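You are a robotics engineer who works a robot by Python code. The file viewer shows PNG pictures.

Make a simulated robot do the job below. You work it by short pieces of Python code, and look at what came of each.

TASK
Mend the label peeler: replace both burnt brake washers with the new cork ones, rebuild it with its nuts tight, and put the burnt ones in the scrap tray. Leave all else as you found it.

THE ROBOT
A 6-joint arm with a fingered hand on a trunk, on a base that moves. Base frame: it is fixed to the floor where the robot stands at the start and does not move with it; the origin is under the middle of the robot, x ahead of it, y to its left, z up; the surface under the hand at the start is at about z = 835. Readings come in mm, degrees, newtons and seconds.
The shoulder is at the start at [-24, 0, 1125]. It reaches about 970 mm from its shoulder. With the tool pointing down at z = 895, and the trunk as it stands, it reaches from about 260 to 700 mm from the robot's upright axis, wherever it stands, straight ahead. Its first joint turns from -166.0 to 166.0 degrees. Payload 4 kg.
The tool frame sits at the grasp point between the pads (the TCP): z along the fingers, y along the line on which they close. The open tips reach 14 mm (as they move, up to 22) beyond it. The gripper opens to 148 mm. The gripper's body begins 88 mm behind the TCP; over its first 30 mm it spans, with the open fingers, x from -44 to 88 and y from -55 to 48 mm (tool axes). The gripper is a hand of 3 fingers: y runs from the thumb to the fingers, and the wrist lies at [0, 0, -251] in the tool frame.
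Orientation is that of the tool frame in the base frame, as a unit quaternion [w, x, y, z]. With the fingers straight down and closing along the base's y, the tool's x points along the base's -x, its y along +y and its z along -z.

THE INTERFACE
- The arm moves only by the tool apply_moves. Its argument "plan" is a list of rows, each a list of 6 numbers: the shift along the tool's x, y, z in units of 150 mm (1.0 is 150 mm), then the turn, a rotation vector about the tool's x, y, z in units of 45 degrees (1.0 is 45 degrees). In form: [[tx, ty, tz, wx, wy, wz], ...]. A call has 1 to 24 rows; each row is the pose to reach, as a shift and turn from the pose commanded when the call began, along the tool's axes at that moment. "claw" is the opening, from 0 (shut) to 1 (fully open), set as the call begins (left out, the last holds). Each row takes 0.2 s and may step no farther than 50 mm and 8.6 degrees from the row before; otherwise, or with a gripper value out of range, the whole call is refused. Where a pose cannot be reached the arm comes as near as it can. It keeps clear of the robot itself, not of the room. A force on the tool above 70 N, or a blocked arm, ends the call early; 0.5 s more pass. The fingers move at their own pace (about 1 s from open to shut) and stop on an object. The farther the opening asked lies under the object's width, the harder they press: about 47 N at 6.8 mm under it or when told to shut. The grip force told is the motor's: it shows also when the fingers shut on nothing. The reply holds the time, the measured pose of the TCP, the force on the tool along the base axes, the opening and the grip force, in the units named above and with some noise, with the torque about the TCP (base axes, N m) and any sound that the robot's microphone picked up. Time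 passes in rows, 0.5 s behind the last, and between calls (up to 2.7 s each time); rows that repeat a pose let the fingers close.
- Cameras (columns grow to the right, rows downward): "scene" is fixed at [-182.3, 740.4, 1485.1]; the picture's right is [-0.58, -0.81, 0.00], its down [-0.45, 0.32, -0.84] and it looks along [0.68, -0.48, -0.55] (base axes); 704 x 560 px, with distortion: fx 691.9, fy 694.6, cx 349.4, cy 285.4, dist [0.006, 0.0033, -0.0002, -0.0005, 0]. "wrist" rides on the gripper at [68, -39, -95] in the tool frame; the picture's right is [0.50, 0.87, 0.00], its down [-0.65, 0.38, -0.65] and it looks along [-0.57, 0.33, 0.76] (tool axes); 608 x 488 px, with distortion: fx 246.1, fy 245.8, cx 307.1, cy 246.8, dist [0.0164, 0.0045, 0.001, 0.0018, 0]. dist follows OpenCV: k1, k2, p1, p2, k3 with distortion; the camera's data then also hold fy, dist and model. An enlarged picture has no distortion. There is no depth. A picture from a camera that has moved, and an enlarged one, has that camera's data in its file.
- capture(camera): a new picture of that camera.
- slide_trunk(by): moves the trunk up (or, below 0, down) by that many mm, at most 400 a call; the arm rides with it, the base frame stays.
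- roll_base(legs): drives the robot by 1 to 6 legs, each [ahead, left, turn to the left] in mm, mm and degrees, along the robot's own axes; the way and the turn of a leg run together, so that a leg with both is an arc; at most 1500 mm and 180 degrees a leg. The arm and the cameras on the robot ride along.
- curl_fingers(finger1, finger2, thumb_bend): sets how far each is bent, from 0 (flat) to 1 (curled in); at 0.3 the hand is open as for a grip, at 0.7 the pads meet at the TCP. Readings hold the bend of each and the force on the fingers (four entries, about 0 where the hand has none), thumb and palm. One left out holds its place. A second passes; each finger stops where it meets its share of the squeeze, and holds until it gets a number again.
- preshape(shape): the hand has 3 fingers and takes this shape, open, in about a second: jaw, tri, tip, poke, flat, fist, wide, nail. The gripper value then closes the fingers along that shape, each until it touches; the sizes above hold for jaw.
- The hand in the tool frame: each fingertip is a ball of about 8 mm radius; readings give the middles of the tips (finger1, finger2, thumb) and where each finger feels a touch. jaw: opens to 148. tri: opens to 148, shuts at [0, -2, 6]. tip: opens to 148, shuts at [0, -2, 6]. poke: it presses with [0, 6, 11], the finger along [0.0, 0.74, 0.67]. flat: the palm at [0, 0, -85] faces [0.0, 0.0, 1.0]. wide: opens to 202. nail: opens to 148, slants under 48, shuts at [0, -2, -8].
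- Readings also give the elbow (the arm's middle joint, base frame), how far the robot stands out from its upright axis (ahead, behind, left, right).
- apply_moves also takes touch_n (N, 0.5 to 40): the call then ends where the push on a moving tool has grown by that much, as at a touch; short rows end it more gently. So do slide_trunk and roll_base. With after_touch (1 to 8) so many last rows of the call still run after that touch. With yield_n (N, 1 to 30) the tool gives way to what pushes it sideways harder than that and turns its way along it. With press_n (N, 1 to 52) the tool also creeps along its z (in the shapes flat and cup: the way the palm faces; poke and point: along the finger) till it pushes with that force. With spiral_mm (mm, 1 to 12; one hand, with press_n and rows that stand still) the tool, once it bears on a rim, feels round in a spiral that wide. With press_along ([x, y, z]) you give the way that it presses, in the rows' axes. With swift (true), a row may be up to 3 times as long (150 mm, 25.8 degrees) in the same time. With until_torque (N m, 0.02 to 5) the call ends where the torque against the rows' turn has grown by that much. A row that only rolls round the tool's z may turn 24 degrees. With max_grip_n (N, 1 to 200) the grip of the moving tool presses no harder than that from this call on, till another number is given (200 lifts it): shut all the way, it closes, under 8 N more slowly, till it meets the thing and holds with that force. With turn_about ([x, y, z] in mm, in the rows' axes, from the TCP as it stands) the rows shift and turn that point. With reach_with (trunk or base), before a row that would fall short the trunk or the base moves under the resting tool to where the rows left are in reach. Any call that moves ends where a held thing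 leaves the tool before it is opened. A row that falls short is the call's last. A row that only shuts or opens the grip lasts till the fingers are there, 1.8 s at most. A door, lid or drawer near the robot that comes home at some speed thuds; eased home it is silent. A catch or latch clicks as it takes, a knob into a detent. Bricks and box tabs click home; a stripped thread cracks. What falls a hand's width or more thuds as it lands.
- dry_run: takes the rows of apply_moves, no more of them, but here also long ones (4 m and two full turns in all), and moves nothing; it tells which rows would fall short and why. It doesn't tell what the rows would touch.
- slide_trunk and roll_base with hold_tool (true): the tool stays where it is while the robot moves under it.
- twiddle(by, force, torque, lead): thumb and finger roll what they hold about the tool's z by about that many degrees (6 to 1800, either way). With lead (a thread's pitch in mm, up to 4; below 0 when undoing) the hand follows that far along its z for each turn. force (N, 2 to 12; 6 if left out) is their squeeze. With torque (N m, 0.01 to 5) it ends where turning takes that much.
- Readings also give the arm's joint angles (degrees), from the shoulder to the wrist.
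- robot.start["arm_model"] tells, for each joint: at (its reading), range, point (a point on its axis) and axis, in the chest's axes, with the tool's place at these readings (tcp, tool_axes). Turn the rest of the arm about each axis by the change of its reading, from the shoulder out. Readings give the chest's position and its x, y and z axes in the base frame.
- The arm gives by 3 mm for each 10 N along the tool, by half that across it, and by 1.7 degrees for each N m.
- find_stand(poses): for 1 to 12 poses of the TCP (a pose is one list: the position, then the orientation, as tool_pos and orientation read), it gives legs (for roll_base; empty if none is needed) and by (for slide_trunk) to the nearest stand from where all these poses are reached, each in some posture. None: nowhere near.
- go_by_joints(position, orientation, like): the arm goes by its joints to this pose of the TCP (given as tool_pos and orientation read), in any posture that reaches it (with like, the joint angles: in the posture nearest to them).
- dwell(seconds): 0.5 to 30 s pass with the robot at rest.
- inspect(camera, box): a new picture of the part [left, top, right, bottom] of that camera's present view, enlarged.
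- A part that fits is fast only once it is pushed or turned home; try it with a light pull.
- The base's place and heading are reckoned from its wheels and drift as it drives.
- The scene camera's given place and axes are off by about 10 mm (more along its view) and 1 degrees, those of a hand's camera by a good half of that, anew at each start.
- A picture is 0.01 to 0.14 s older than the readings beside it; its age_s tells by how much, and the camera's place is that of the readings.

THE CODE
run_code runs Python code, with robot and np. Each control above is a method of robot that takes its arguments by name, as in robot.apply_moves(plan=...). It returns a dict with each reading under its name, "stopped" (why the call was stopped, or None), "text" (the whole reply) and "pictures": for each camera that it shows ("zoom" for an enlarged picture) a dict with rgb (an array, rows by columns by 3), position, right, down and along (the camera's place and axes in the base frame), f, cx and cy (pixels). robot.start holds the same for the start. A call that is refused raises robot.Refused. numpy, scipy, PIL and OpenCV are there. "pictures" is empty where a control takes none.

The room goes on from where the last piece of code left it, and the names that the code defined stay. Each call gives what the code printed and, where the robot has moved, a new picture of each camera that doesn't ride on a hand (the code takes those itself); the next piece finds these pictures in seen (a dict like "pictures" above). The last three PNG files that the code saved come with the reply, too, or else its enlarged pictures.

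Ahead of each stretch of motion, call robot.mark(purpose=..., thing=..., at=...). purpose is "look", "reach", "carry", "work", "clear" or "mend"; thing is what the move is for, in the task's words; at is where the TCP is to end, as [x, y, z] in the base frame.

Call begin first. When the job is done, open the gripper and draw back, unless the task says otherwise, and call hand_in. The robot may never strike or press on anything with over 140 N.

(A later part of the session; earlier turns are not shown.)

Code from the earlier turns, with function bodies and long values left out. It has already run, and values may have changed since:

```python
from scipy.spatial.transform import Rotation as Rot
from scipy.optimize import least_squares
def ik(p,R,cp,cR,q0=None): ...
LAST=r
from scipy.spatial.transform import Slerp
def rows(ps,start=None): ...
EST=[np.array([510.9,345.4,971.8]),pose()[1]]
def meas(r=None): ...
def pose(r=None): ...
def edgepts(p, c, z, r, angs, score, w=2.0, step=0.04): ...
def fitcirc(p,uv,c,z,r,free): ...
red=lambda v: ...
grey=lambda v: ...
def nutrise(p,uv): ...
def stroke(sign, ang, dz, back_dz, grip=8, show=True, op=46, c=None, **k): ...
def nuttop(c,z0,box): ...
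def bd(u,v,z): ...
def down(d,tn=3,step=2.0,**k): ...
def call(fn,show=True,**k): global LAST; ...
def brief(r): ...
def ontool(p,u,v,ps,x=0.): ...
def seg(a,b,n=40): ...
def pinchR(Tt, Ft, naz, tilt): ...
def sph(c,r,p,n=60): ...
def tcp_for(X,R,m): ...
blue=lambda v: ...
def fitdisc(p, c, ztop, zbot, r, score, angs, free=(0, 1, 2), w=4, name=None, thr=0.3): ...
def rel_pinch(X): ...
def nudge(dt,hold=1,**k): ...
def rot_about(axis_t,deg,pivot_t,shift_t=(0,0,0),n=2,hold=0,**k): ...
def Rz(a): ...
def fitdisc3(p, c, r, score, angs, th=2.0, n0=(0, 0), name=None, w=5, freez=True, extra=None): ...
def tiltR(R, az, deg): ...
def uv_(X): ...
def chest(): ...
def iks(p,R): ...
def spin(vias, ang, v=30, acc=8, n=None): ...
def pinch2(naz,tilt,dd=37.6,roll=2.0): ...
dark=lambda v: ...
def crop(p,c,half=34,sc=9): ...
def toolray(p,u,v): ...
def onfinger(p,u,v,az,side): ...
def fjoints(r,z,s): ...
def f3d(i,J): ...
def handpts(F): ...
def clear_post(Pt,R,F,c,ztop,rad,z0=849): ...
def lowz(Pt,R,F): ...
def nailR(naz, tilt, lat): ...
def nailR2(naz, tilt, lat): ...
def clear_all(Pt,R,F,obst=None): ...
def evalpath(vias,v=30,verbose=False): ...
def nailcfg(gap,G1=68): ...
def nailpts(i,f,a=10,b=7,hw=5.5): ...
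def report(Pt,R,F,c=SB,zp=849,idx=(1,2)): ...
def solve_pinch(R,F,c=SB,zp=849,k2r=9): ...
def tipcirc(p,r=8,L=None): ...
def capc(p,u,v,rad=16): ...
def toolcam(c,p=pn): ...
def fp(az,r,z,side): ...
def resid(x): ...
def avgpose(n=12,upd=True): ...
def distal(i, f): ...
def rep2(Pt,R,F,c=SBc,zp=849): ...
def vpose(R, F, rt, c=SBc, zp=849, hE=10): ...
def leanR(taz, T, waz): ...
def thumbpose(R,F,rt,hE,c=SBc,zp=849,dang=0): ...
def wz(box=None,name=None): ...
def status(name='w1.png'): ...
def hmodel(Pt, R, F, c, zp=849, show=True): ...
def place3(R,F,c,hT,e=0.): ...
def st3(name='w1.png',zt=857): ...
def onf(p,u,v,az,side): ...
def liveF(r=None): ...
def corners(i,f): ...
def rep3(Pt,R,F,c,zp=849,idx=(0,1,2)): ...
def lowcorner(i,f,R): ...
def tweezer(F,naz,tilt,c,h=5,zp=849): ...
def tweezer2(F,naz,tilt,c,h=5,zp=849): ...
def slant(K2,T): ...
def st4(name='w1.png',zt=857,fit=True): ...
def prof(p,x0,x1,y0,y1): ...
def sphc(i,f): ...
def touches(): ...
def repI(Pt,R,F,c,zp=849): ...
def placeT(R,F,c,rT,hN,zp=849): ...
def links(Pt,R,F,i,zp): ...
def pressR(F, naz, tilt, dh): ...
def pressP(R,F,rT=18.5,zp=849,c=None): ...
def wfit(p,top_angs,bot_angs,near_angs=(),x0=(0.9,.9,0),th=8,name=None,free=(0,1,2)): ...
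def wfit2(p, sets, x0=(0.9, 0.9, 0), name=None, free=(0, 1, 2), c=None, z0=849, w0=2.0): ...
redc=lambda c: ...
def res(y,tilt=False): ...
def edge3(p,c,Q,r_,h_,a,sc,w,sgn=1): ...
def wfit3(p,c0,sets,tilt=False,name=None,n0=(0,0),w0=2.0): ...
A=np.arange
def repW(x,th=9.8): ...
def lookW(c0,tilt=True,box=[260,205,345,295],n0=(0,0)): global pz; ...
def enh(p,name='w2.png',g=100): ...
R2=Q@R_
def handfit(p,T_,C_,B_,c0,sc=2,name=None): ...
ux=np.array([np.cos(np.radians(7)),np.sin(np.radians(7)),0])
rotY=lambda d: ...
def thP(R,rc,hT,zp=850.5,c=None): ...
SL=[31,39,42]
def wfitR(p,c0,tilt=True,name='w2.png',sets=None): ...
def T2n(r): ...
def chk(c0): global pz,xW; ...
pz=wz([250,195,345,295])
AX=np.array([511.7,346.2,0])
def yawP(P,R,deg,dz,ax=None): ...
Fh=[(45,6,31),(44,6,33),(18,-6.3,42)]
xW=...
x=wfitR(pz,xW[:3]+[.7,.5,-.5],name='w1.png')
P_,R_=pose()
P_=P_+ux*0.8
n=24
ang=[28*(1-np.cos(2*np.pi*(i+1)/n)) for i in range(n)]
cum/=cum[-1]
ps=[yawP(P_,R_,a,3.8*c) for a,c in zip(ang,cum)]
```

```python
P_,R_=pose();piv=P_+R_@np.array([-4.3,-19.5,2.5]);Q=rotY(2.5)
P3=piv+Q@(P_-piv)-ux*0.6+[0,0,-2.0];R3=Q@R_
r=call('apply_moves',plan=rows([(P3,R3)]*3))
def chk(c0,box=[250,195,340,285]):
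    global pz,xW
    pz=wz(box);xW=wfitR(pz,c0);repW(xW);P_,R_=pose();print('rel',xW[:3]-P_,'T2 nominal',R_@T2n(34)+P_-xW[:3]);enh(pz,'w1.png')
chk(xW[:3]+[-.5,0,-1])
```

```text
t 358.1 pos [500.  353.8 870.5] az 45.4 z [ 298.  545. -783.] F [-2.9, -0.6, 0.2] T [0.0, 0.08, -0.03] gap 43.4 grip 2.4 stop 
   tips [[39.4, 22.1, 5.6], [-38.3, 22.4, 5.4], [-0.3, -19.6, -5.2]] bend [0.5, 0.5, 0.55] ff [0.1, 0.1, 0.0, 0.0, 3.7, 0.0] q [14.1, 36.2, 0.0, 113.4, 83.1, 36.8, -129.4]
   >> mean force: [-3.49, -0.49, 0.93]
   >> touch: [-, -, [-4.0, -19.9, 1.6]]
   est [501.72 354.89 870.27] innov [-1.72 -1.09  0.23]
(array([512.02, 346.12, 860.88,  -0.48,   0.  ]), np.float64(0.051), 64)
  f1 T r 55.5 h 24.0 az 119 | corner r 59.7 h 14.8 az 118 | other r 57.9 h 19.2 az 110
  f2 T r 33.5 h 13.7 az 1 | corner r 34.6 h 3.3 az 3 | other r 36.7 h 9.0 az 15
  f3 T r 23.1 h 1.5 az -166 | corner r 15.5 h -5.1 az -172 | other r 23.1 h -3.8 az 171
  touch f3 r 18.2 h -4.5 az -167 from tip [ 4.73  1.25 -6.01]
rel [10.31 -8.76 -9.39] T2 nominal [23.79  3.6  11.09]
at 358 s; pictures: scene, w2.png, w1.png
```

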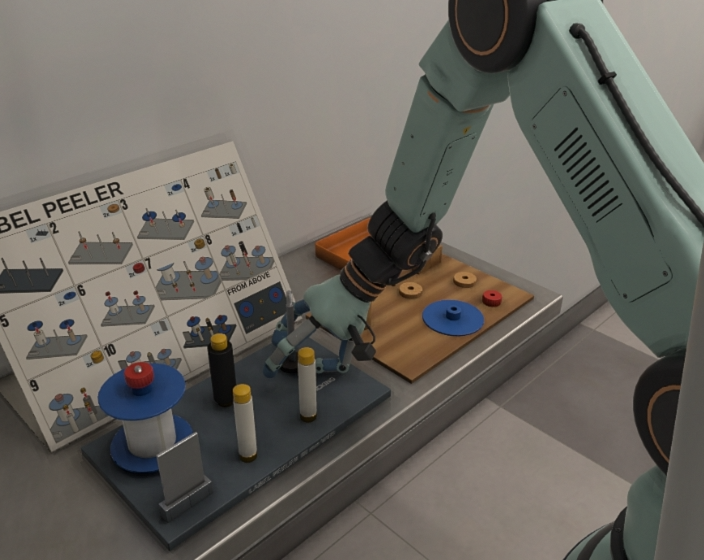

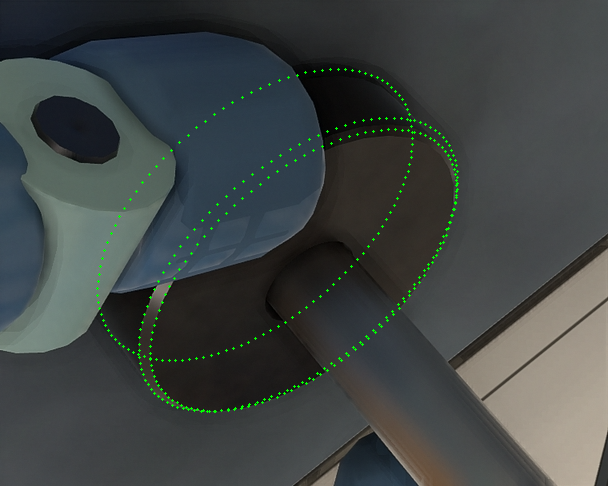

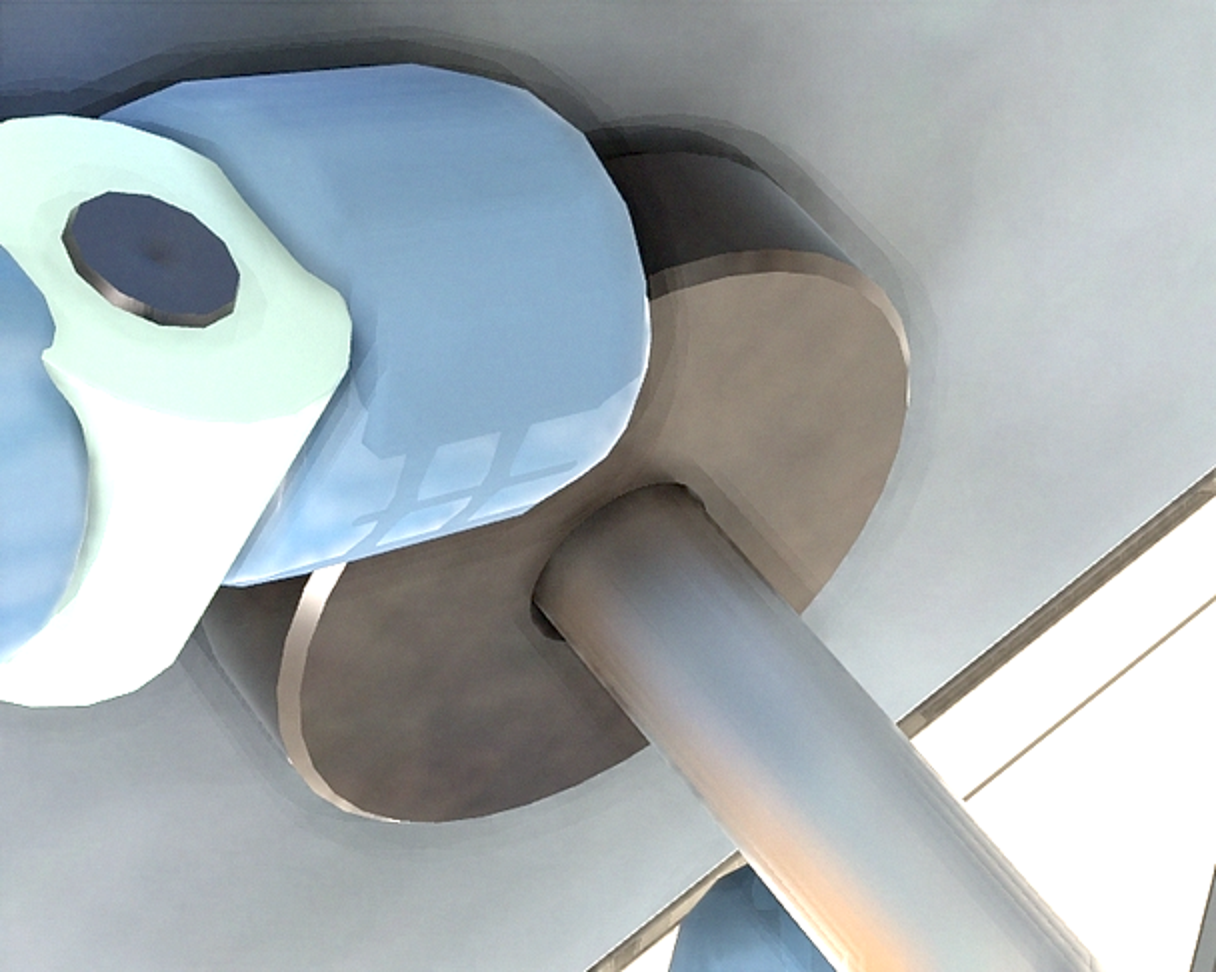

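```python
x=handfit(pz,[(652,297),(700,281),(750,272),(800,274),(845,290),(908,400),(897,460),(872,515),(838,570),(803,612),(648,748),(600,775),(540,803),(480,818),(420,822),(345,563),(320,610),(303,665),(300,720)],
 [(648,275),(700,258),(750,250),(800,252),(313,571),(290,625),(277,680),(278,725)],[(610,158),(650,152),(700,152),(740,163),(203,597),(204,625)],[512,346.5,860],name='w2.png')
SETS=[(np.r_[A(-66,-20,3),A(34,66,3)],19.2,0,dark,1,0),(np.r_[A(-135,-95,3)],19.2,0,redc,-1,1),(np.r_[A(-135,-100,3)],20,-.8,redc,1,1),(np.r_[A(112,150,3)],20,-.8,redc,1,1)]
xW=wfitR(pz,x[:3],name='w1.png');repW(xW)
```

```text
[514.19 346.27 859.78   0.28  -0.56] 0.096
(array([514.16, 346.26, 859.77,   0.21,  -0.13]), np.float64(0.024), 66)
  f1 T r 56.7 h 24.6 az 121 | corner r 60.8 h 15.4 az 120 | other r 58.8 h 19.7 az 112
  f2 T r 31.4 h 14.7 az 2 | corner r 32.5 h 4.3 az 4 | other r 34.7 h 9.9 az 16
  f3 T r 25.2 h 2.8 az -167 | corner r 17.6 h -3.9 az -172 | other r 25.2 h -2.6 az 172
  touch f3 r 20.4 h -3.3 az -168 from tip [ 4.73  1.25 -6.01]
at 358 s; pictures: w2.png, w1.png
```

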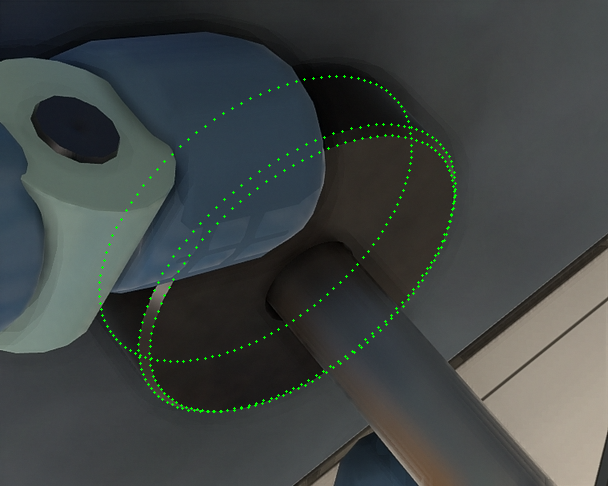

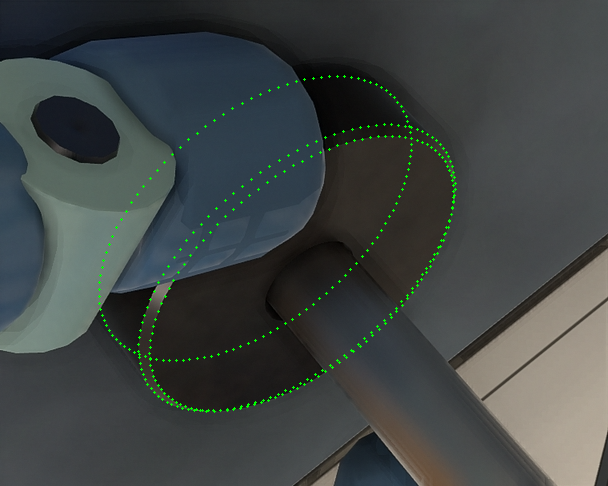

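```python
V0t=np.array([-4.8,-26.0,-0.5]);V1t=np.array([-4.4,-19.0,2.6]);V1f=np.array([-29.4,12,15.6]);K1t=np.array([0,-58.5,-41.0])
for tau in (0,4,7,10):
    Rb=Rot.from_rotvec(ux*np.radians(tau)).as_matrix()@R2
    d=least_squares(lambda d:[(rotY(d[0])@Rb@(V0t-V1f))[2]-.5],[0]).x[0];R=rotY(d)@Rb
    z0=(R@V1f)[2];u=R@(T2n(32)-V1t)
    print(tau,round(d,1),'lean',np.degrees(np.arccos(-R[2,2])).round(1),'T2',((R@T2n(32))[2]-z0).round(2),'V1t',((R@V1t)[2]-z0).round(2),'K1',((R@K1t)[2]-8.7-z0).round(1),'line az',np.degrees(np.arctan2(u[1],u[0])).round(1),'len',np.hypot(*u[:2]).round(1),'thumb reach',(R@(V1t-[-.2,-20,-4.9]))@ux)
    Pt=np.r_[AX[:2]-ux[:2]*19.5-(R@V1t)[:2],850.3-z0];print('   ',Pt,clear_post(Pt,R,[(45,6,31),(32,6,39),(20,-5,40)],AX[:2],978,4.2))
```

```text
0 -8.4 lean 33.6 T2 10.39 V1t 1.5 K1 10.5 line az 10.7 len 41.2 thumb reach 5.228221236691526
    [500.88 356.21 864.48] {'f1': 23.0, 'f2': 9.1, 'f3': 12.2, 'palm': 0.4, 'cam': 81.8}
4 -9.2 lean 36.9 T2 10.26 V1t 1.78 K1 8.7 line az 9.3 len 41.3 thumb reach 5.151271710719867
    [501.29 355.25 865.37] {'f1': 21.0, 'f2': 9.2, 'f3': 12.2, 'palm': 6.0, 'cam': 81.3}
7 -9.7 lean 39.5 T2 10.13 V1t 2.0 K1 7.3 line az 8.2 len 41.4 thumb reach 5.10134427860392
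    [501.61 354.49 865.99] {'f1': 19.6, 'f2': 9.2, 'f3': 12.1, 'palm': 10.6, 'cam': 81.3}
10 -10.3 lean 42.1 T2 9.97 V1t 2.2 K1 5.8 line az 7.1 len 41.5 thumb reach 5.058677550132225
    [501.92 353.71 866.56] {'f1': 18.2, 'f2': 9.3, 'f3': 12.1, 'palm': 15.1, 'cam': 81.5}
at 358 s; pictures: none, as the robot has not moved
```

```python
Fh=[(45,6,31),(44,6,33),(20,-5,40)]
for tau in (14,17,20):
    Rb=Rot.from_rotvec(ux*np.radians(tau)).as_matrix()@R2
    d=least_squares(lambda d:[(rotY(d[0])@Rb@(V0t-V1f))[2]-.5],[0]).x[0];R=rotY(d)@Rb
    z0=(R@V1f)[2];u=R@(T2n(32)-V1t)
    print(tau,round(d,1),'lean',np.degrees(np.arccos(-R[2,2])).round(1),'T2',((R@T2n(32))[2]-z0).round(2),'T3',((R@[-.2,-20,-4.9])[2]-z0).round(2),'V1t',((R@V1t)[2]-z0).round(2),'K1',((R@K1t)[2]-8.7-z0).round(1),'line az',np.degrees(np.arctan2(u[1],u[0])).round(1))
    Pt=np.r_[AX[:2]-ux[:2]*19.5-(R@V1t)[:2],850.3-z0];print('   ',Pt,clear_post(Pt,R,Fh,AX[:2],978,4.2),clear_all(Pt,R,Fh),lowz(Pt,R,Fh),ik(Pt,R,*chest(),LAST['joint angles']),'wrist',Pt+R@[0,0,-251])
    if tau==17: RB2=R;z0B=z0
```

```text
14 -10.9 lean 45.6 T2 9.72 T3 8.98 V1t 2.47 K1 3.8 line az 5.6
    [502.32 352.63 867.26] {'f1': 16.5, 'f2': 20.8, 'f3': 12.1, 'palm': 21.5, 'cam': 82.1} [42.8, 111.4, 42.1, 35.6] {'f1': 884.3, 'f2': 850.4, 'f3': 850.9, 'palm': 894.9, 'cam': 924.8} (array([  18.08,   43.51,    0.  ,  102.42,   68.88,   52.73, -107.68]), np.float64(2.6222893604847233e-13)) wrist [ 468.26  176.53 1042.83]
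17 -11.4 lean 48.3 T2 9.49 T3 9.07 V1t 2.66 K1 2.3 line az 4.5
    [502.62 351.8  867.72] {'f1': 15.1, 'f2': 21.0, 'f3': 12.1, 'palm': 26.4, 'cam': 82.8} [46.6, 114.5, 44.1, 30.4] {'f1': 886.7, 'f2': 849.8, 'f3': 850.7, 'palm': 891.0, 'cam': 924.1} (array([  19.01,   44.79,    0.  ,  101.55,   69.83,   55.56, -107.78]), np.float64(3.130149736304391e-13)) wrist [ 469.2   167.47 1034.77]
20 -11.9 lean 51.0 T2 9.25 T3 9.13 V1t 2.84 K1 0.8 line az 3.5
    [502.9  350.95 868.14] {'f1': 13.8, 'f2': 21.1, 'f3': 12.1, 'palm': 31.3, 'cam': 83.7} [50.4, 117.2, 46.2, 25.8] {'f1': 888.9, 'f2': 849.2, 'f3': 849.1, 'palm': 886.8, 'cam': 923.1} (array([  19.9 ,   46.11,    0.  ,  100.69,   70.8 ,   58.34, -107.84]), np.float64(3.039941741823924e-13)) wrist [ 469.75  158.84 1026.25]
at 358 s; pictures: none, as the robot has not moved
```

```python
import inspect as _i
print(LAST.keys())
print(LAST['text'])
print(pose())
p=robot.capture(camera='wrist')
from PIL import Image
Image.fromarray(p['pictures']['wrist']['rgb']).save('w.png')
p=robot.capture(camera='scene')
Image.fromarray(p['pictures']['scene']['rgb']).save('s.png')
```

```text
dict_keys(['stopped', 'text', 'clock', 'tool_pos', 'orientation', 'contact_force', 'mean force', 'torque', 'finger_gap', 'finger_force', 'shape', 'bend', 'finger forces', 'fingertips', 'touch', 'joint angles', 'elbow', "joints allow a turn about the tool's z of", 'trunk travel left (down, up)', 'robot x, y, heading', 'stands out', 'chest position', 'chest axes', 'pictures'])
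clock: 358.1
tool_pos: [500.0, 353.8, 870.5]
orientation: [0.046, 0.333, 0.884, 0.326]
contact_force: [-2.9, -0.6, 0.2]
mean force: [-3.49, -0.49, 0.93]
torque: [0.0, 0.08, -0.03]
finger_gap: 43.4
finger_force: 2.4
shape: fingers
bend: [0.5, 0.5, 0.55]
finger forces: [0.1, 0.1, 0.0, 0.0, 3.7, 0.0]
fingertips: [[39.4, 22.1, 5.6], [-38.3, 22.4, 5.4], [-0.3, -19.6, -5.2]]
touch: [-, -, [-4.0, -19.9, 1.6]]
joint angles: [14.1, 36.2, 0.0, 113.4, 83.1, 36.8, -129.4]
elbow: [255.4, 241.0, 1370.3]
joints allow a turn about the tool's z of: [300.0, -40.0]
trunk travel left (down, up): [-275.0, 42.0]
robot x, y, heading: [-1.7, 267.1, 8.3]
stands out: [572.0, 278.0, 331.0, 260.0]
chest position: [-57.5, 259.0, 1129.9]
chest axes: [[0.9806, 0.1451, -0.1318], [-0.1463, 0.9892, 0.0], [0.1304, 0.0193, 0.9913]]
(array([501.72, 354.89, 870.27]), array([[-0.78,  0.55,  0.3 ],
       [ 0.62,  0.57,  0.54],
       [ 0.13,  0.61, -0.79]]))
at 358 s; pictures: w.png, s.png
```

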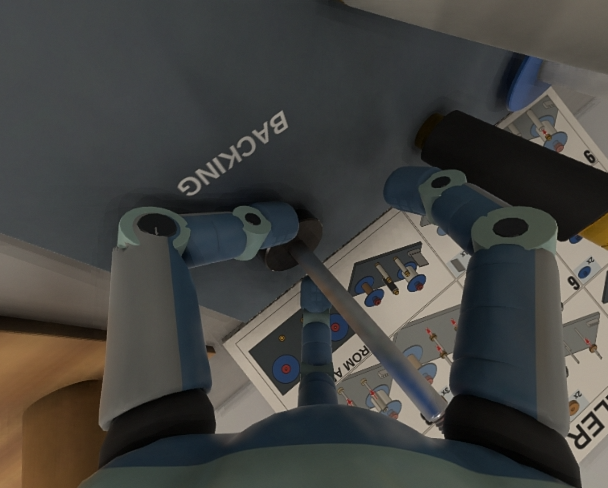

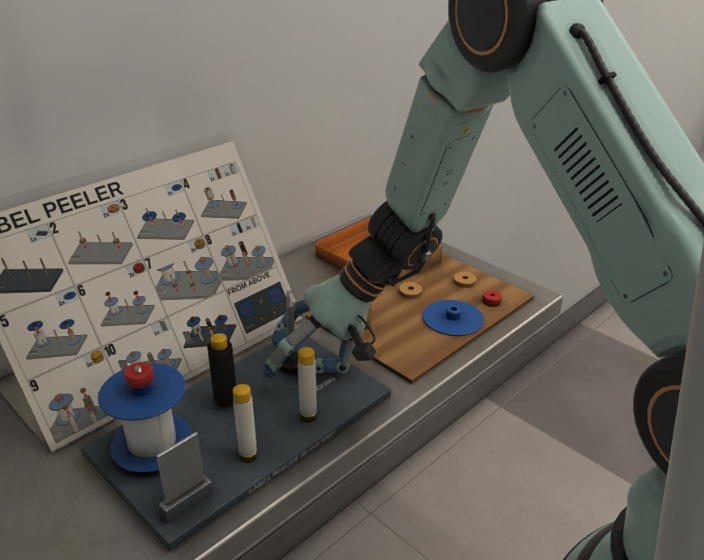

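```python
P,R=pose()
print(RB2, z0B, AX, V0t,V1t,V1f,K1t)
print('rotvec to RB2',np.degrees(Rot.from_matrix(RB2@R.T).as_rotvec()))
PB=np.array([502.6,351.8,867.7])
for nm,(p_,R_) in dict(now=(P,R),B=(PB,RB2)).items():
    print(nm)
    for k,v in dict(V0t=V0t,V1t=V1t,V1f=V1f,K1t=K1t,T2=T2n(32),T2open=T2n(44)).items():
        X=p_+R_@v; d=X[:2]-np.array(AX[:2])
        print('  ',k,X,'r %.1f az %.0f'%(np.linalg.norm(d),np.degrees(np.arctan2(d[1],d[0]))))
print(xW,SL)
chk(xW[:3])
```

```text
[[-0.68  0.72  0.13]
 [ 0.55  0.39  0.73]
 [ 0.47  0.58 -0.67]] -17.42237516887244 [511.7 346.2   0. ] [ -4.8 -26.   -0.5] [ -4.4 -19.    2.6] [-29.4  12.   15.6] [  0.  -58.5 -41. ]
rotvec to RB2 [15.41 14.25 -1.63]
now
   V0t [490.87 336.82 854.3 ] r 22.8 az -156
   V1t [495.37 342.74 856.15] r 16.7 az -168
   V1f [535.86 352.12 861.41] r 24.9 az 14
   K1t [457.07 299.21 867.06] r 72.1 az -139
   T2 [533.91 350.22 871.59] r 22.6 az 10
   T2open [545.32 347.25 873.85] r 33.6 az 2
B
   V0t [487.17 338.58 850.78] r 25.7 az -163
   V1t [492.33 343.82 852.94] r 19.5 az -173
   V1f [533.39 351.67 850.28] r 22.4 az 14
   K1t [455.18 298.76 861.29] r 73.8 az -140
   T2 [533.83 347.12 859.77] r 22.1 az 2
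   T2open [545.24 343.72 858.3 ] r 33.6 az -4
[514.16 346.26 859.77   0.21  -0.13] [31, 39, 42]
(array([514.15, 346.25, 859.78,   0.22,  -0.1 ]), np.float64(0.02), 66)
  f1 T r 56.7 h 24.5 az 121 | corner r 60.8 h 15.3 az 120 | other r 58.8 h 19.7 az 112
  f2 T r 31.4 h 14.7 az 2 | corner r 32.5 h 4.3 az 4 | other r 34.7 h 9.9 az 16
  f3 T r 25.2 h 2.7 az -167 | corner r 17.6 h -3.9 az -172 | other r 25.2 h -2.7 az 172
  touch f3 r 20.4 h -3.3 az -168 from tip [ 4.73  1.25 -6.01]
rel [ 12.43  -8.63 -10.49] T2 nominal [21.67  3.48 12.18]
at 358 s; pictures: w2.png, w1.png
```

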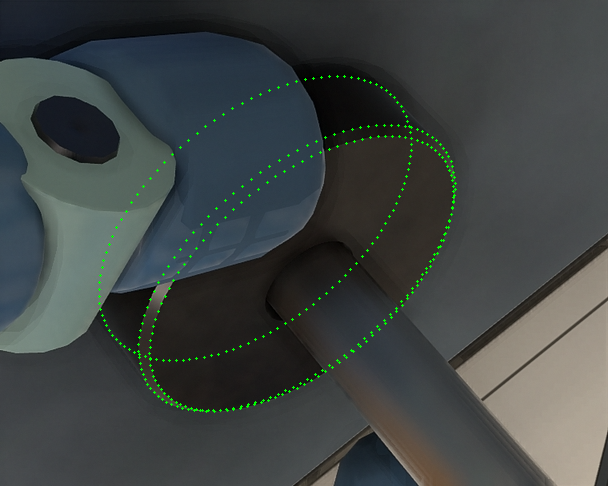

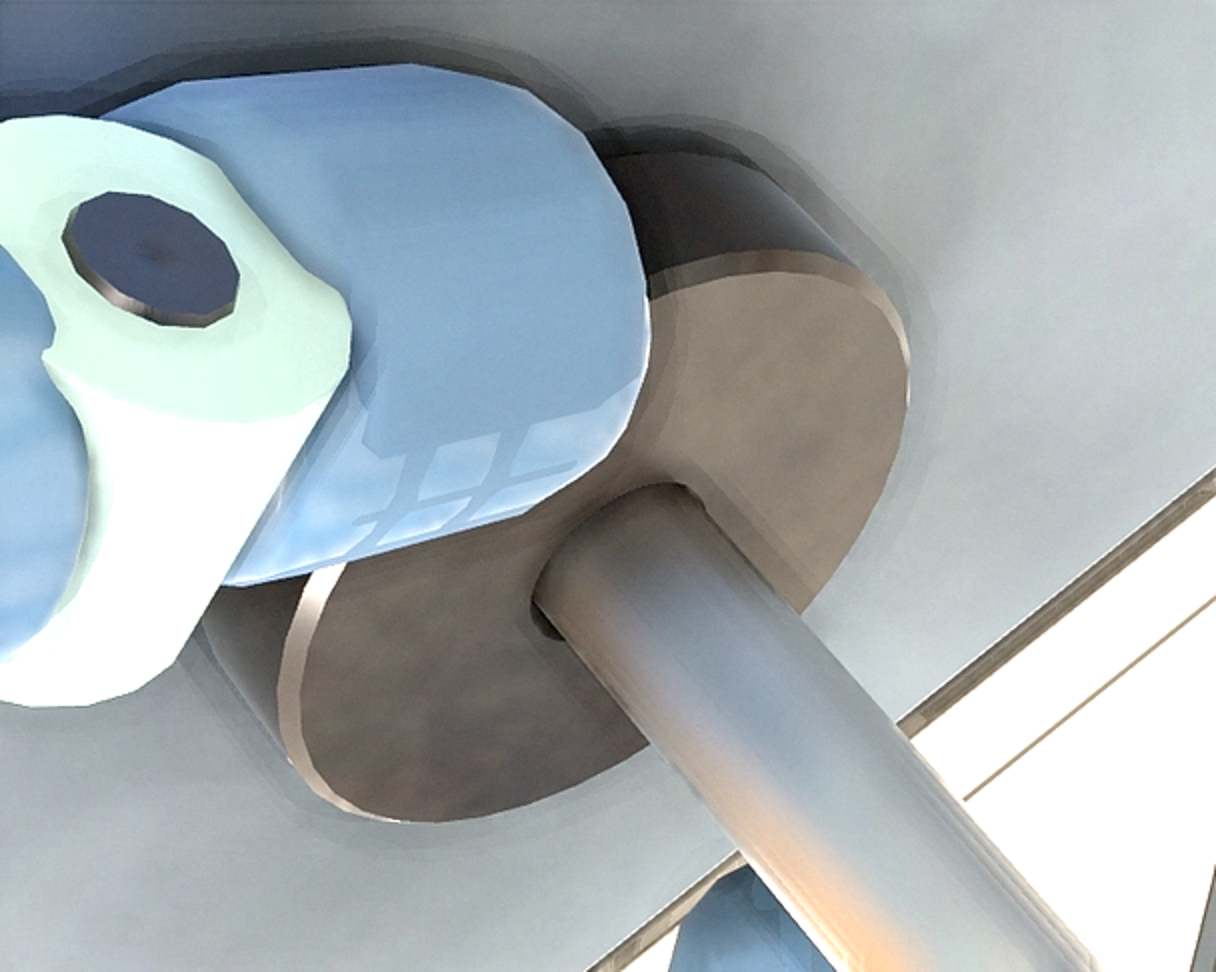

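```python
P,R=pose()
X0=P+R@V1t
X1=np.array([493.5,344.6,855.0])
sl_=Slerp([0,1],Rot.from_matrix(np.array([R,RB2])))
ps=[]
for u in (1-np.cos(np.linspace(0,np.pi,11)[1:]))/2:
    Ru=sl_(u).as_matrix();ps.append((X0+(X1-X0)*u-Ru@V1t,Ru))
print(ps[-1][0], ps[-1][0]+RB2@T2n(44), ps[-1][0]+RB2@T2n(37))
robot.mark(purpose='reach',thing='burnt washer',at=[float(v) for v in ps[-1][0]])
r=call('apply_moves',plan=rows(ps+[ps[-1]]*2),max_grip_n=7)
print(r['finger forces'],r['fingertips'],r['touch']);touches()
pz=wz([250,195,345,290]);enh(pz,'w1.png')
pf=wz(None,'w0.png')
```

```text
[503.77 352.58 869.76] [546.41 344.49 860.36] [539.76 346.48 861.22]
t 360.6 pos [503.3 351.3 870.7] az 28.5 z [ 140.  732. -667.] F [-2.8, 0.1, 0.7] T [-0.05, 0.06, -0.01] gap 43.2 grip 1.0 stop 
   tips [[39.4, 22.1, 5.6], [-38.3, 22.4, 5.4], [-0.3, -19.6, -5.2]] bend [0.5, 0.5, 0.55] ff [0.1, 0.0, 0.0, 0.0, 2.8, 0.1] q [19.0, 44.2, 0.0, 102.0, 70.3, 55.3, -108.0]
   >> mean force: [-2.64, -0.22, 1.22]
   >> touch: [-, -, [-4.9, -18.6, 0.1]]
   est [503.77 352.58 869.76] innov [-0.47 -1.28  0.94]
[0.1, 0.0, 0.0, 0.0, 2.8, 0.1] [[39.4, 22.1, 5.6], [-38.3, 22.4, 5.4], [-0.3, -19.6, -5.2]] [None, None, [-4.9, -18.6, 0.1]]
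  touch 2 from tip (world) [ 4.57  1.74 -5.13] at [493.8  342.64 856.66]
  tips (world) [array([546.75, 344.1 , 860.9 ]), array([489.23, 340.91, 861.79])]
at 361 s; pictures: scene, w1.png, w0.png
```

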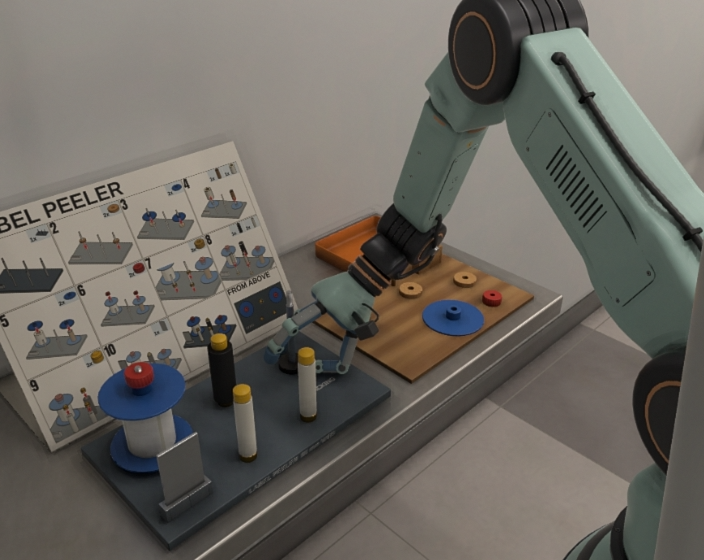

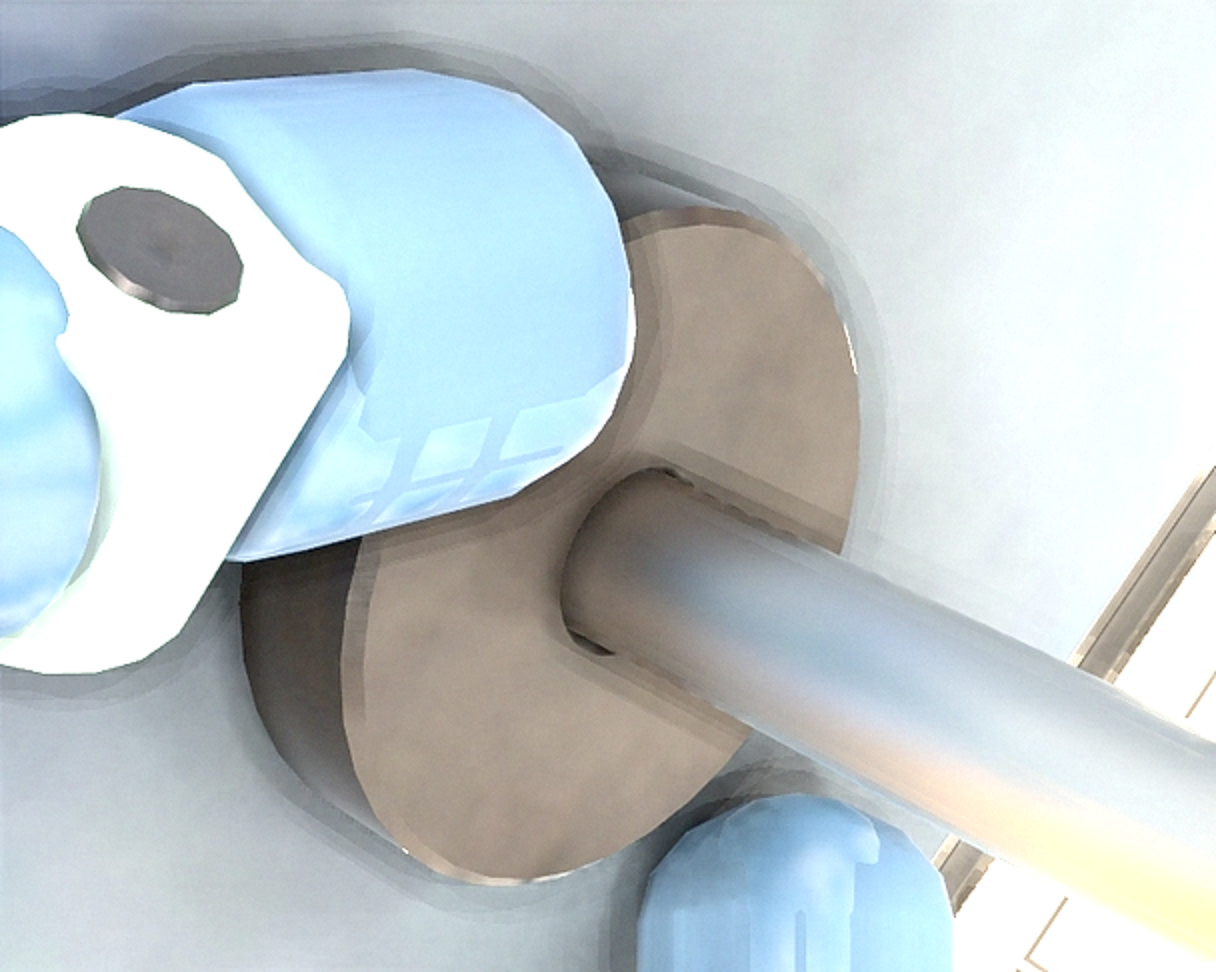

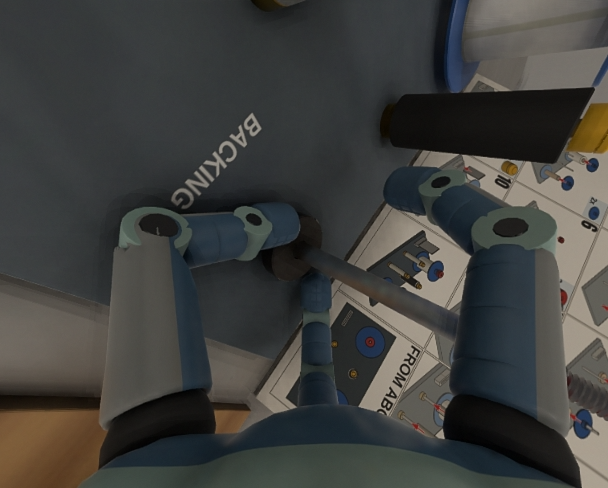

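```python
robot.mark(purpose='reach',thing='burnt washer',at=[503.8,352.6,869.8])
r=call('curl_fingers',finger2=0.585)
print(r['finger forces'],r['fingertips'],r['touch']);touches()
pz=wz([250,195,345,290]);enh(pz,'w1.png')
```

```text
t 361.9 pos [503.5 351.3 870.8] az 28.5 z [ 141.  732. -666.] F [-2.4, -0.5, 1.3] T [-0.03, 0.02, -0.03] gap 43.3 grip 1.5 stop 
   tips [[39.4, 22.1, 5.6], [-30.1, 17.2, 6.9], [-0.3, -19.6, -5.2]] bend [0.5, 0.56, 0.55] ff [0.0, 0.8, 0.0, 0.1, 3.1, 0.0] q [19.0, 44.2, 0.0, 102.0, 70.3, 55.3, -108.0]
   >> mean force: [-2.44, -0.41, 0.87]
   >> touch: [-, [-26.2, 10.9, 7.1], [-4.2, -18.0, 0.2]]
   est [503.77 352.58 869.76] innov [-0.27 -1.28  1.04]
[0.0, 0.8, 0.0, 0.1, 3.1, 0.0] [[39.4, 22.1, 5.6], [-30.1, 17.2, 6.9], [-0.3, -19.6, -5.2]] [None, [-26.2, 10.9, 7.1], [-4.2, -18.0, 0.2]]
  touch 1 from tip (world) [-7.16 -0.16 -1.91] at [530.46 347.55 858.88]
  touch 2 from tip (world) [ 4.53  2.43 -4.52] at [493.76 343.34 857.27]
  tips (world) [array([537.62, 347.71, 860.79]), array([489.23, 340.91, 861.79])]
at 362 s; pictures: scene, w1.png
```

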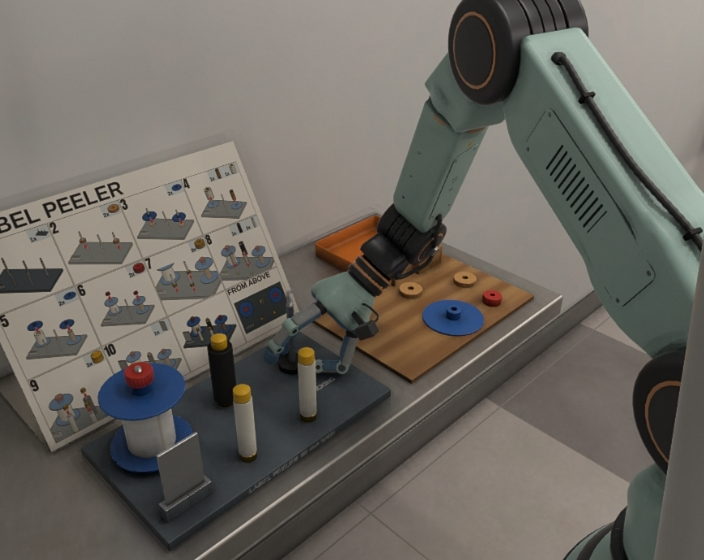

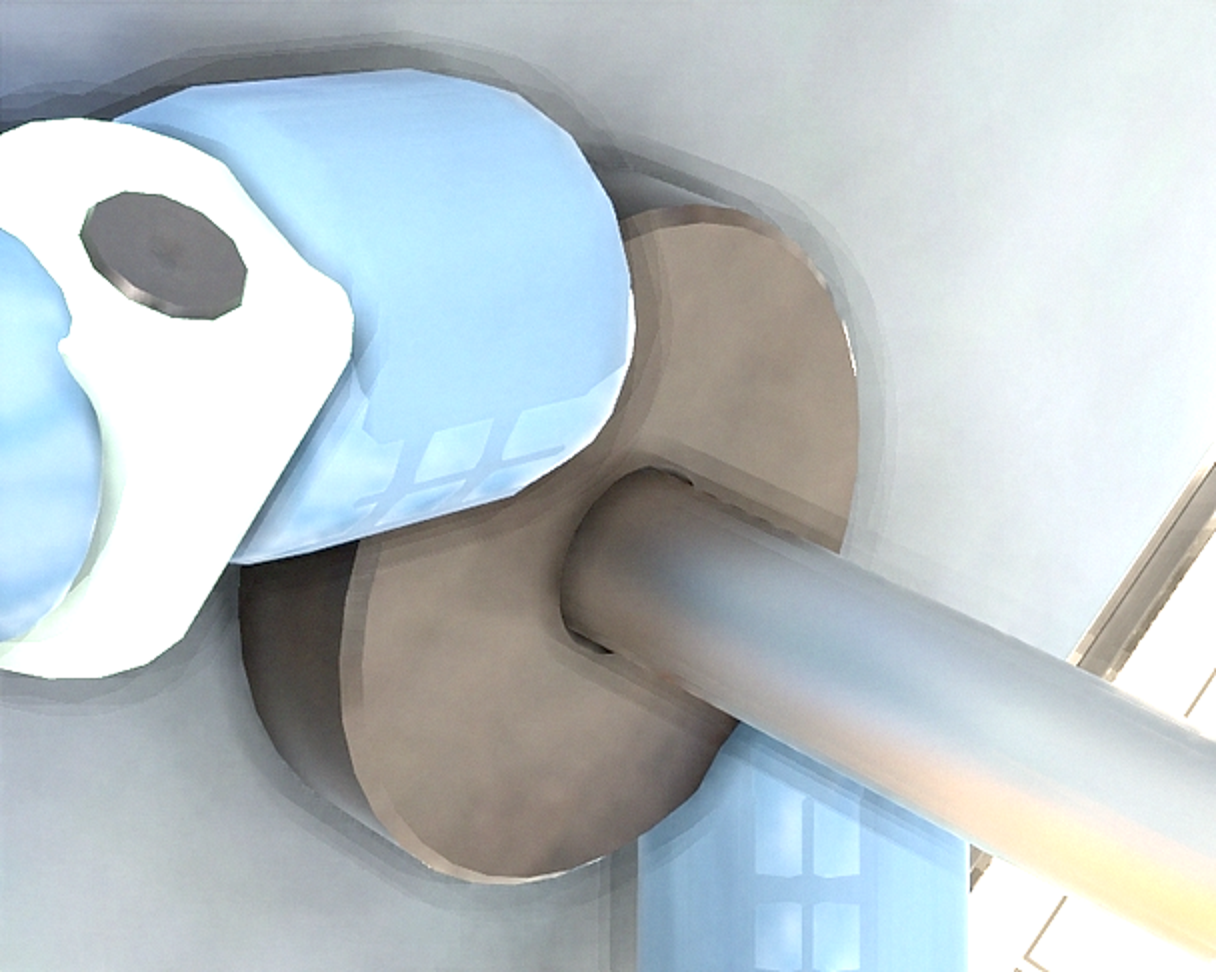

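```python
r=call('curl_fingers',finger2=0.63)
print(r['finger forces'],r['fingertips'],r['touch']);touches()
pz=wz([250,195,345,290]);enh(pz,'w1.png')
```

```text
t 362.8 pos [503.4 350.8 870.7] az 28.7 z [ 143.  733. -666.] F [-0.2, -0.3, 2.9] T [-0.01, 0.0, -0.01] gap 43.3 grip 2.5 stop 
   tips [[39.4, 22.1, 5.6], [-27.3, 17.2, 7.7], [-0.3, -19.6, -5.2]] bend [0.5, 0.56, 0.55] ff [0.1, 1.9, 0.1, 0.0, 2.5, 0.0] q [19.0, 44.2, 0.0, 102.2, 70.4, 55.2, -108.3]
   >> mean force: [-1.42, -0.42, 2.19]
   >> touch: [-, [-26.5, 11.4, 7.8], [-4.5, -17.7, 0.3]]
   est [503.51 351.33 870.42] innov [-0.37 -1.78  0.94]
[0.1, 1.9, 0.1, 0.0, 2.5, 0.0] [[39.4, 22.1, 5.6], [-27.3, 17.2, 7.7], [-0.3, -19.6, -5.2]] [None, [-26.5, 11.4, 7.8], [-4.5, -17.7, 0.3]]
  touch 1 from tip (world) [-4.68 -1.75 -3.05] at [530.89 346.78 859.35]
  touch 2 from tip (world) [ 4.99  2.44 -4.54] at [493.97 342.13 857.85]
  tips (world) [array([535.58, 348.53, 862.4 ]), array([488.98, 339.69, 862.39])]
at 363 s; pictures: scene, w1.png
```

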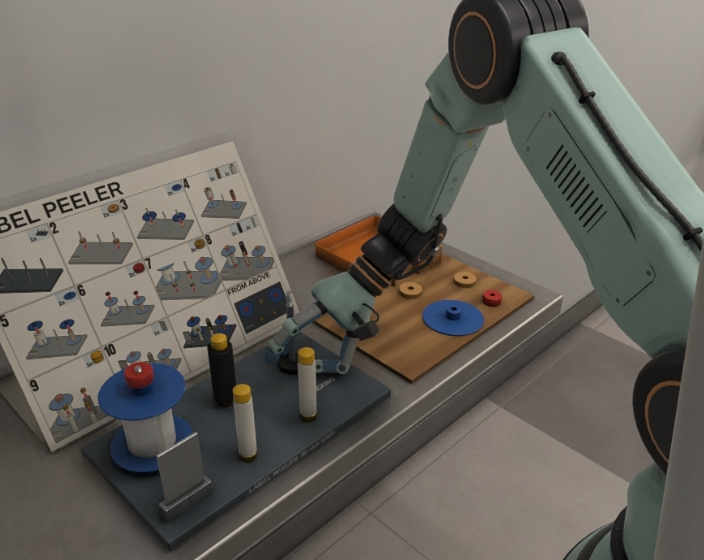

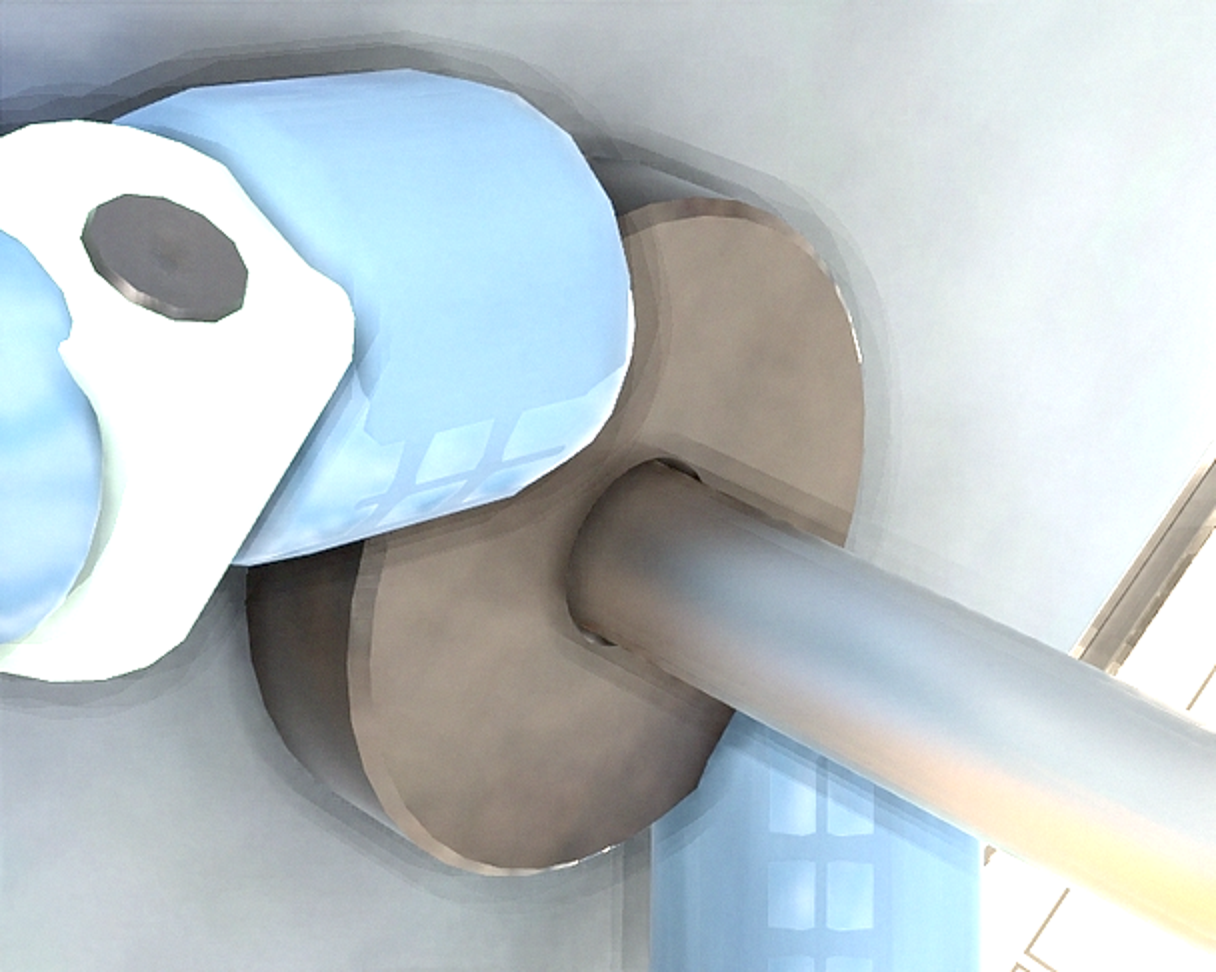

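```python
EST[0]=np.array([503.77,352.58,869.76]);EST[1]=RB2.copy()
P,R=pose()
ps=[(P+[0,0,dz],R) for dz in (-.8,-1.6,-2.3,-2.3,-2.3,-1.5,0,1.5,3,4.5,4.5,4.5)]
robot.mark(purpose='work',thing='burnt washer',at=[503.8,352.6,874.3])
r=call('apply_moves',plan=rows(ps))
print(r['finger forces'],r['fingertips'],r['touch']);touches()
pz=wz([250,195,345,290]);enh(pz,'w1.png')
```

```text
t 365.3 pos [503.  352.5 873.5] az 28.7 z [ 143.  733. -666.] F [-0.3, -0.2, -0.1] T [-0.03, -0.01, 0.01] gap 43.2 grip 0.4 stop 
   tips [[39.4, 22.1, 5.6], [-27.6, 15.9, 9.6], [-0.3, -19.6, -5.2]] bend [0.5, 0.56, 0.55] ff [0.1, 0.8, 0.1, 0.0, 0.9, 0.0] q [19.0, 43.7, 0.0, 102.3, 70.2, 55.4, -107.9]
   >> mean force: [-0.4, -0.28, -0.03]
   >> touch: [-, [-27.7, 10.1, 11.4], [-5.7, -19.9, 3.3]]
   est [503.46 352.55 873.96] innov [-0.77 -0.08 -0.76]
[0.1, 0.8, 0.1, 0.0, 0.9, 0.0] [[39.4, 22.1, 5.6], [-27.6, 15.9, 9.6], [-0.3, -19.6, -5.2]] [None, [-27.7, 10.1, 11.4], [-5.7, -19.9, 3.3]]
  touch 1 from tip (world) [-3.83 -1.   -4.6 ] at [531.23 349.46 859.17]
  touch 2 from tip (world) [ 4.66  3.11 -8.37] at [493.58 344.02 857.55]
  tips (world) [array([535.07, 350.46, 863.78]), array([488.93, 340.9 , 865.93])]
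at 365 s; pictures: scene, w1.png
```

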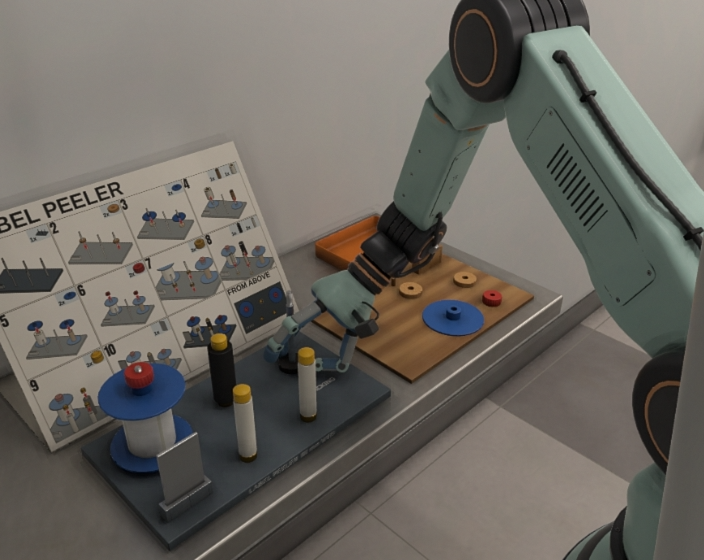

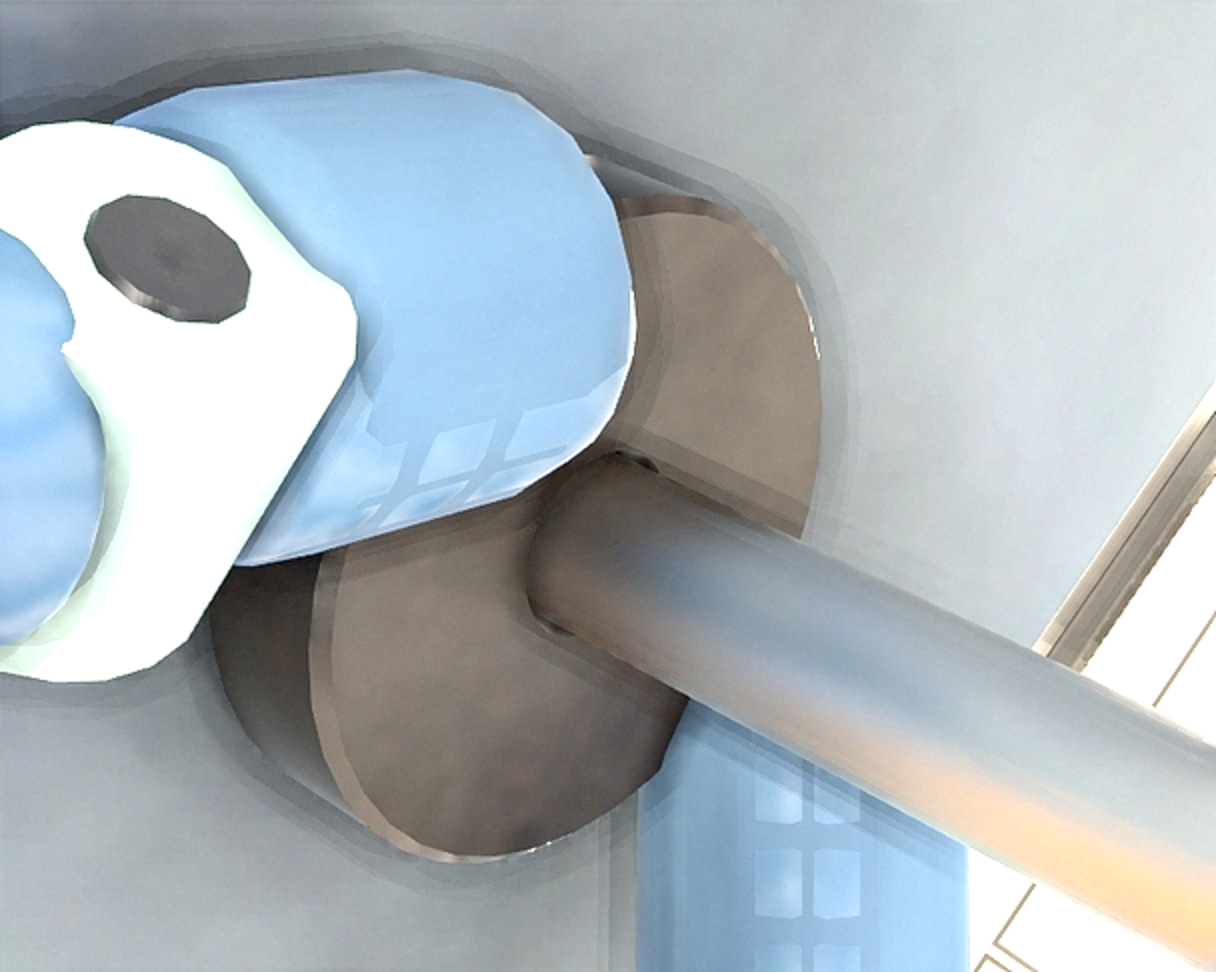

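```python
print(SETS)
for k in range(3):
    r_=robot.capture(camera='wrist');print({k:r_.get(k) for k in ['clock','finger forces','fingertips','touch','contact_force','tool_pos']})
```

```text
[(array([-66, -63, -60, -57, -54, -51, -48, -45, -42, -39, -36, -33, -30, -27, -24, -21,  34,  37,  40,  43,  46,  49,  52,  55,  58,  61,  64]), 19.2, 0, <function <lambda> at 0x7feb457d98a0>, 1, 0), (array([-135, -132, -129, -126, -123, -120, -117, -114, -111, -108, -105, -102,  -99,  -96]), 19.2, 0, <function <lambda> at 0x7feb44f74860>, -1, 1), (array([-135, -132, -129, -126, -123, -120, -117, -114, -111, -108, -105, -102]), 20, -0.8, <function <lambda> at 0x7feb44f74860>, 1, 1), (array([112, 115, 118, 121, 124, 127, 130, 133, 136, 139, 142, 145, 148]), 20, -0.8, <function <lambda> at 0x7feb44f74860>, 1, 1)]
{'clock': None, 'finger forces': None, 'fingertips': None, 'touch': None, 'contact_force': None, 'tool_pos': None}
{'clock': None, 'finger forces': None, 'fingertips': None, 'touch': None, 'contact_force': None, 'tool_pos': None}
{'clock': None, 'finger forces': None, 'fingertips': None, 'touch': None, 'contact_force': None, 'tool_pos': None}
at 365 s; pictures: none, as the robot has not moved
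```

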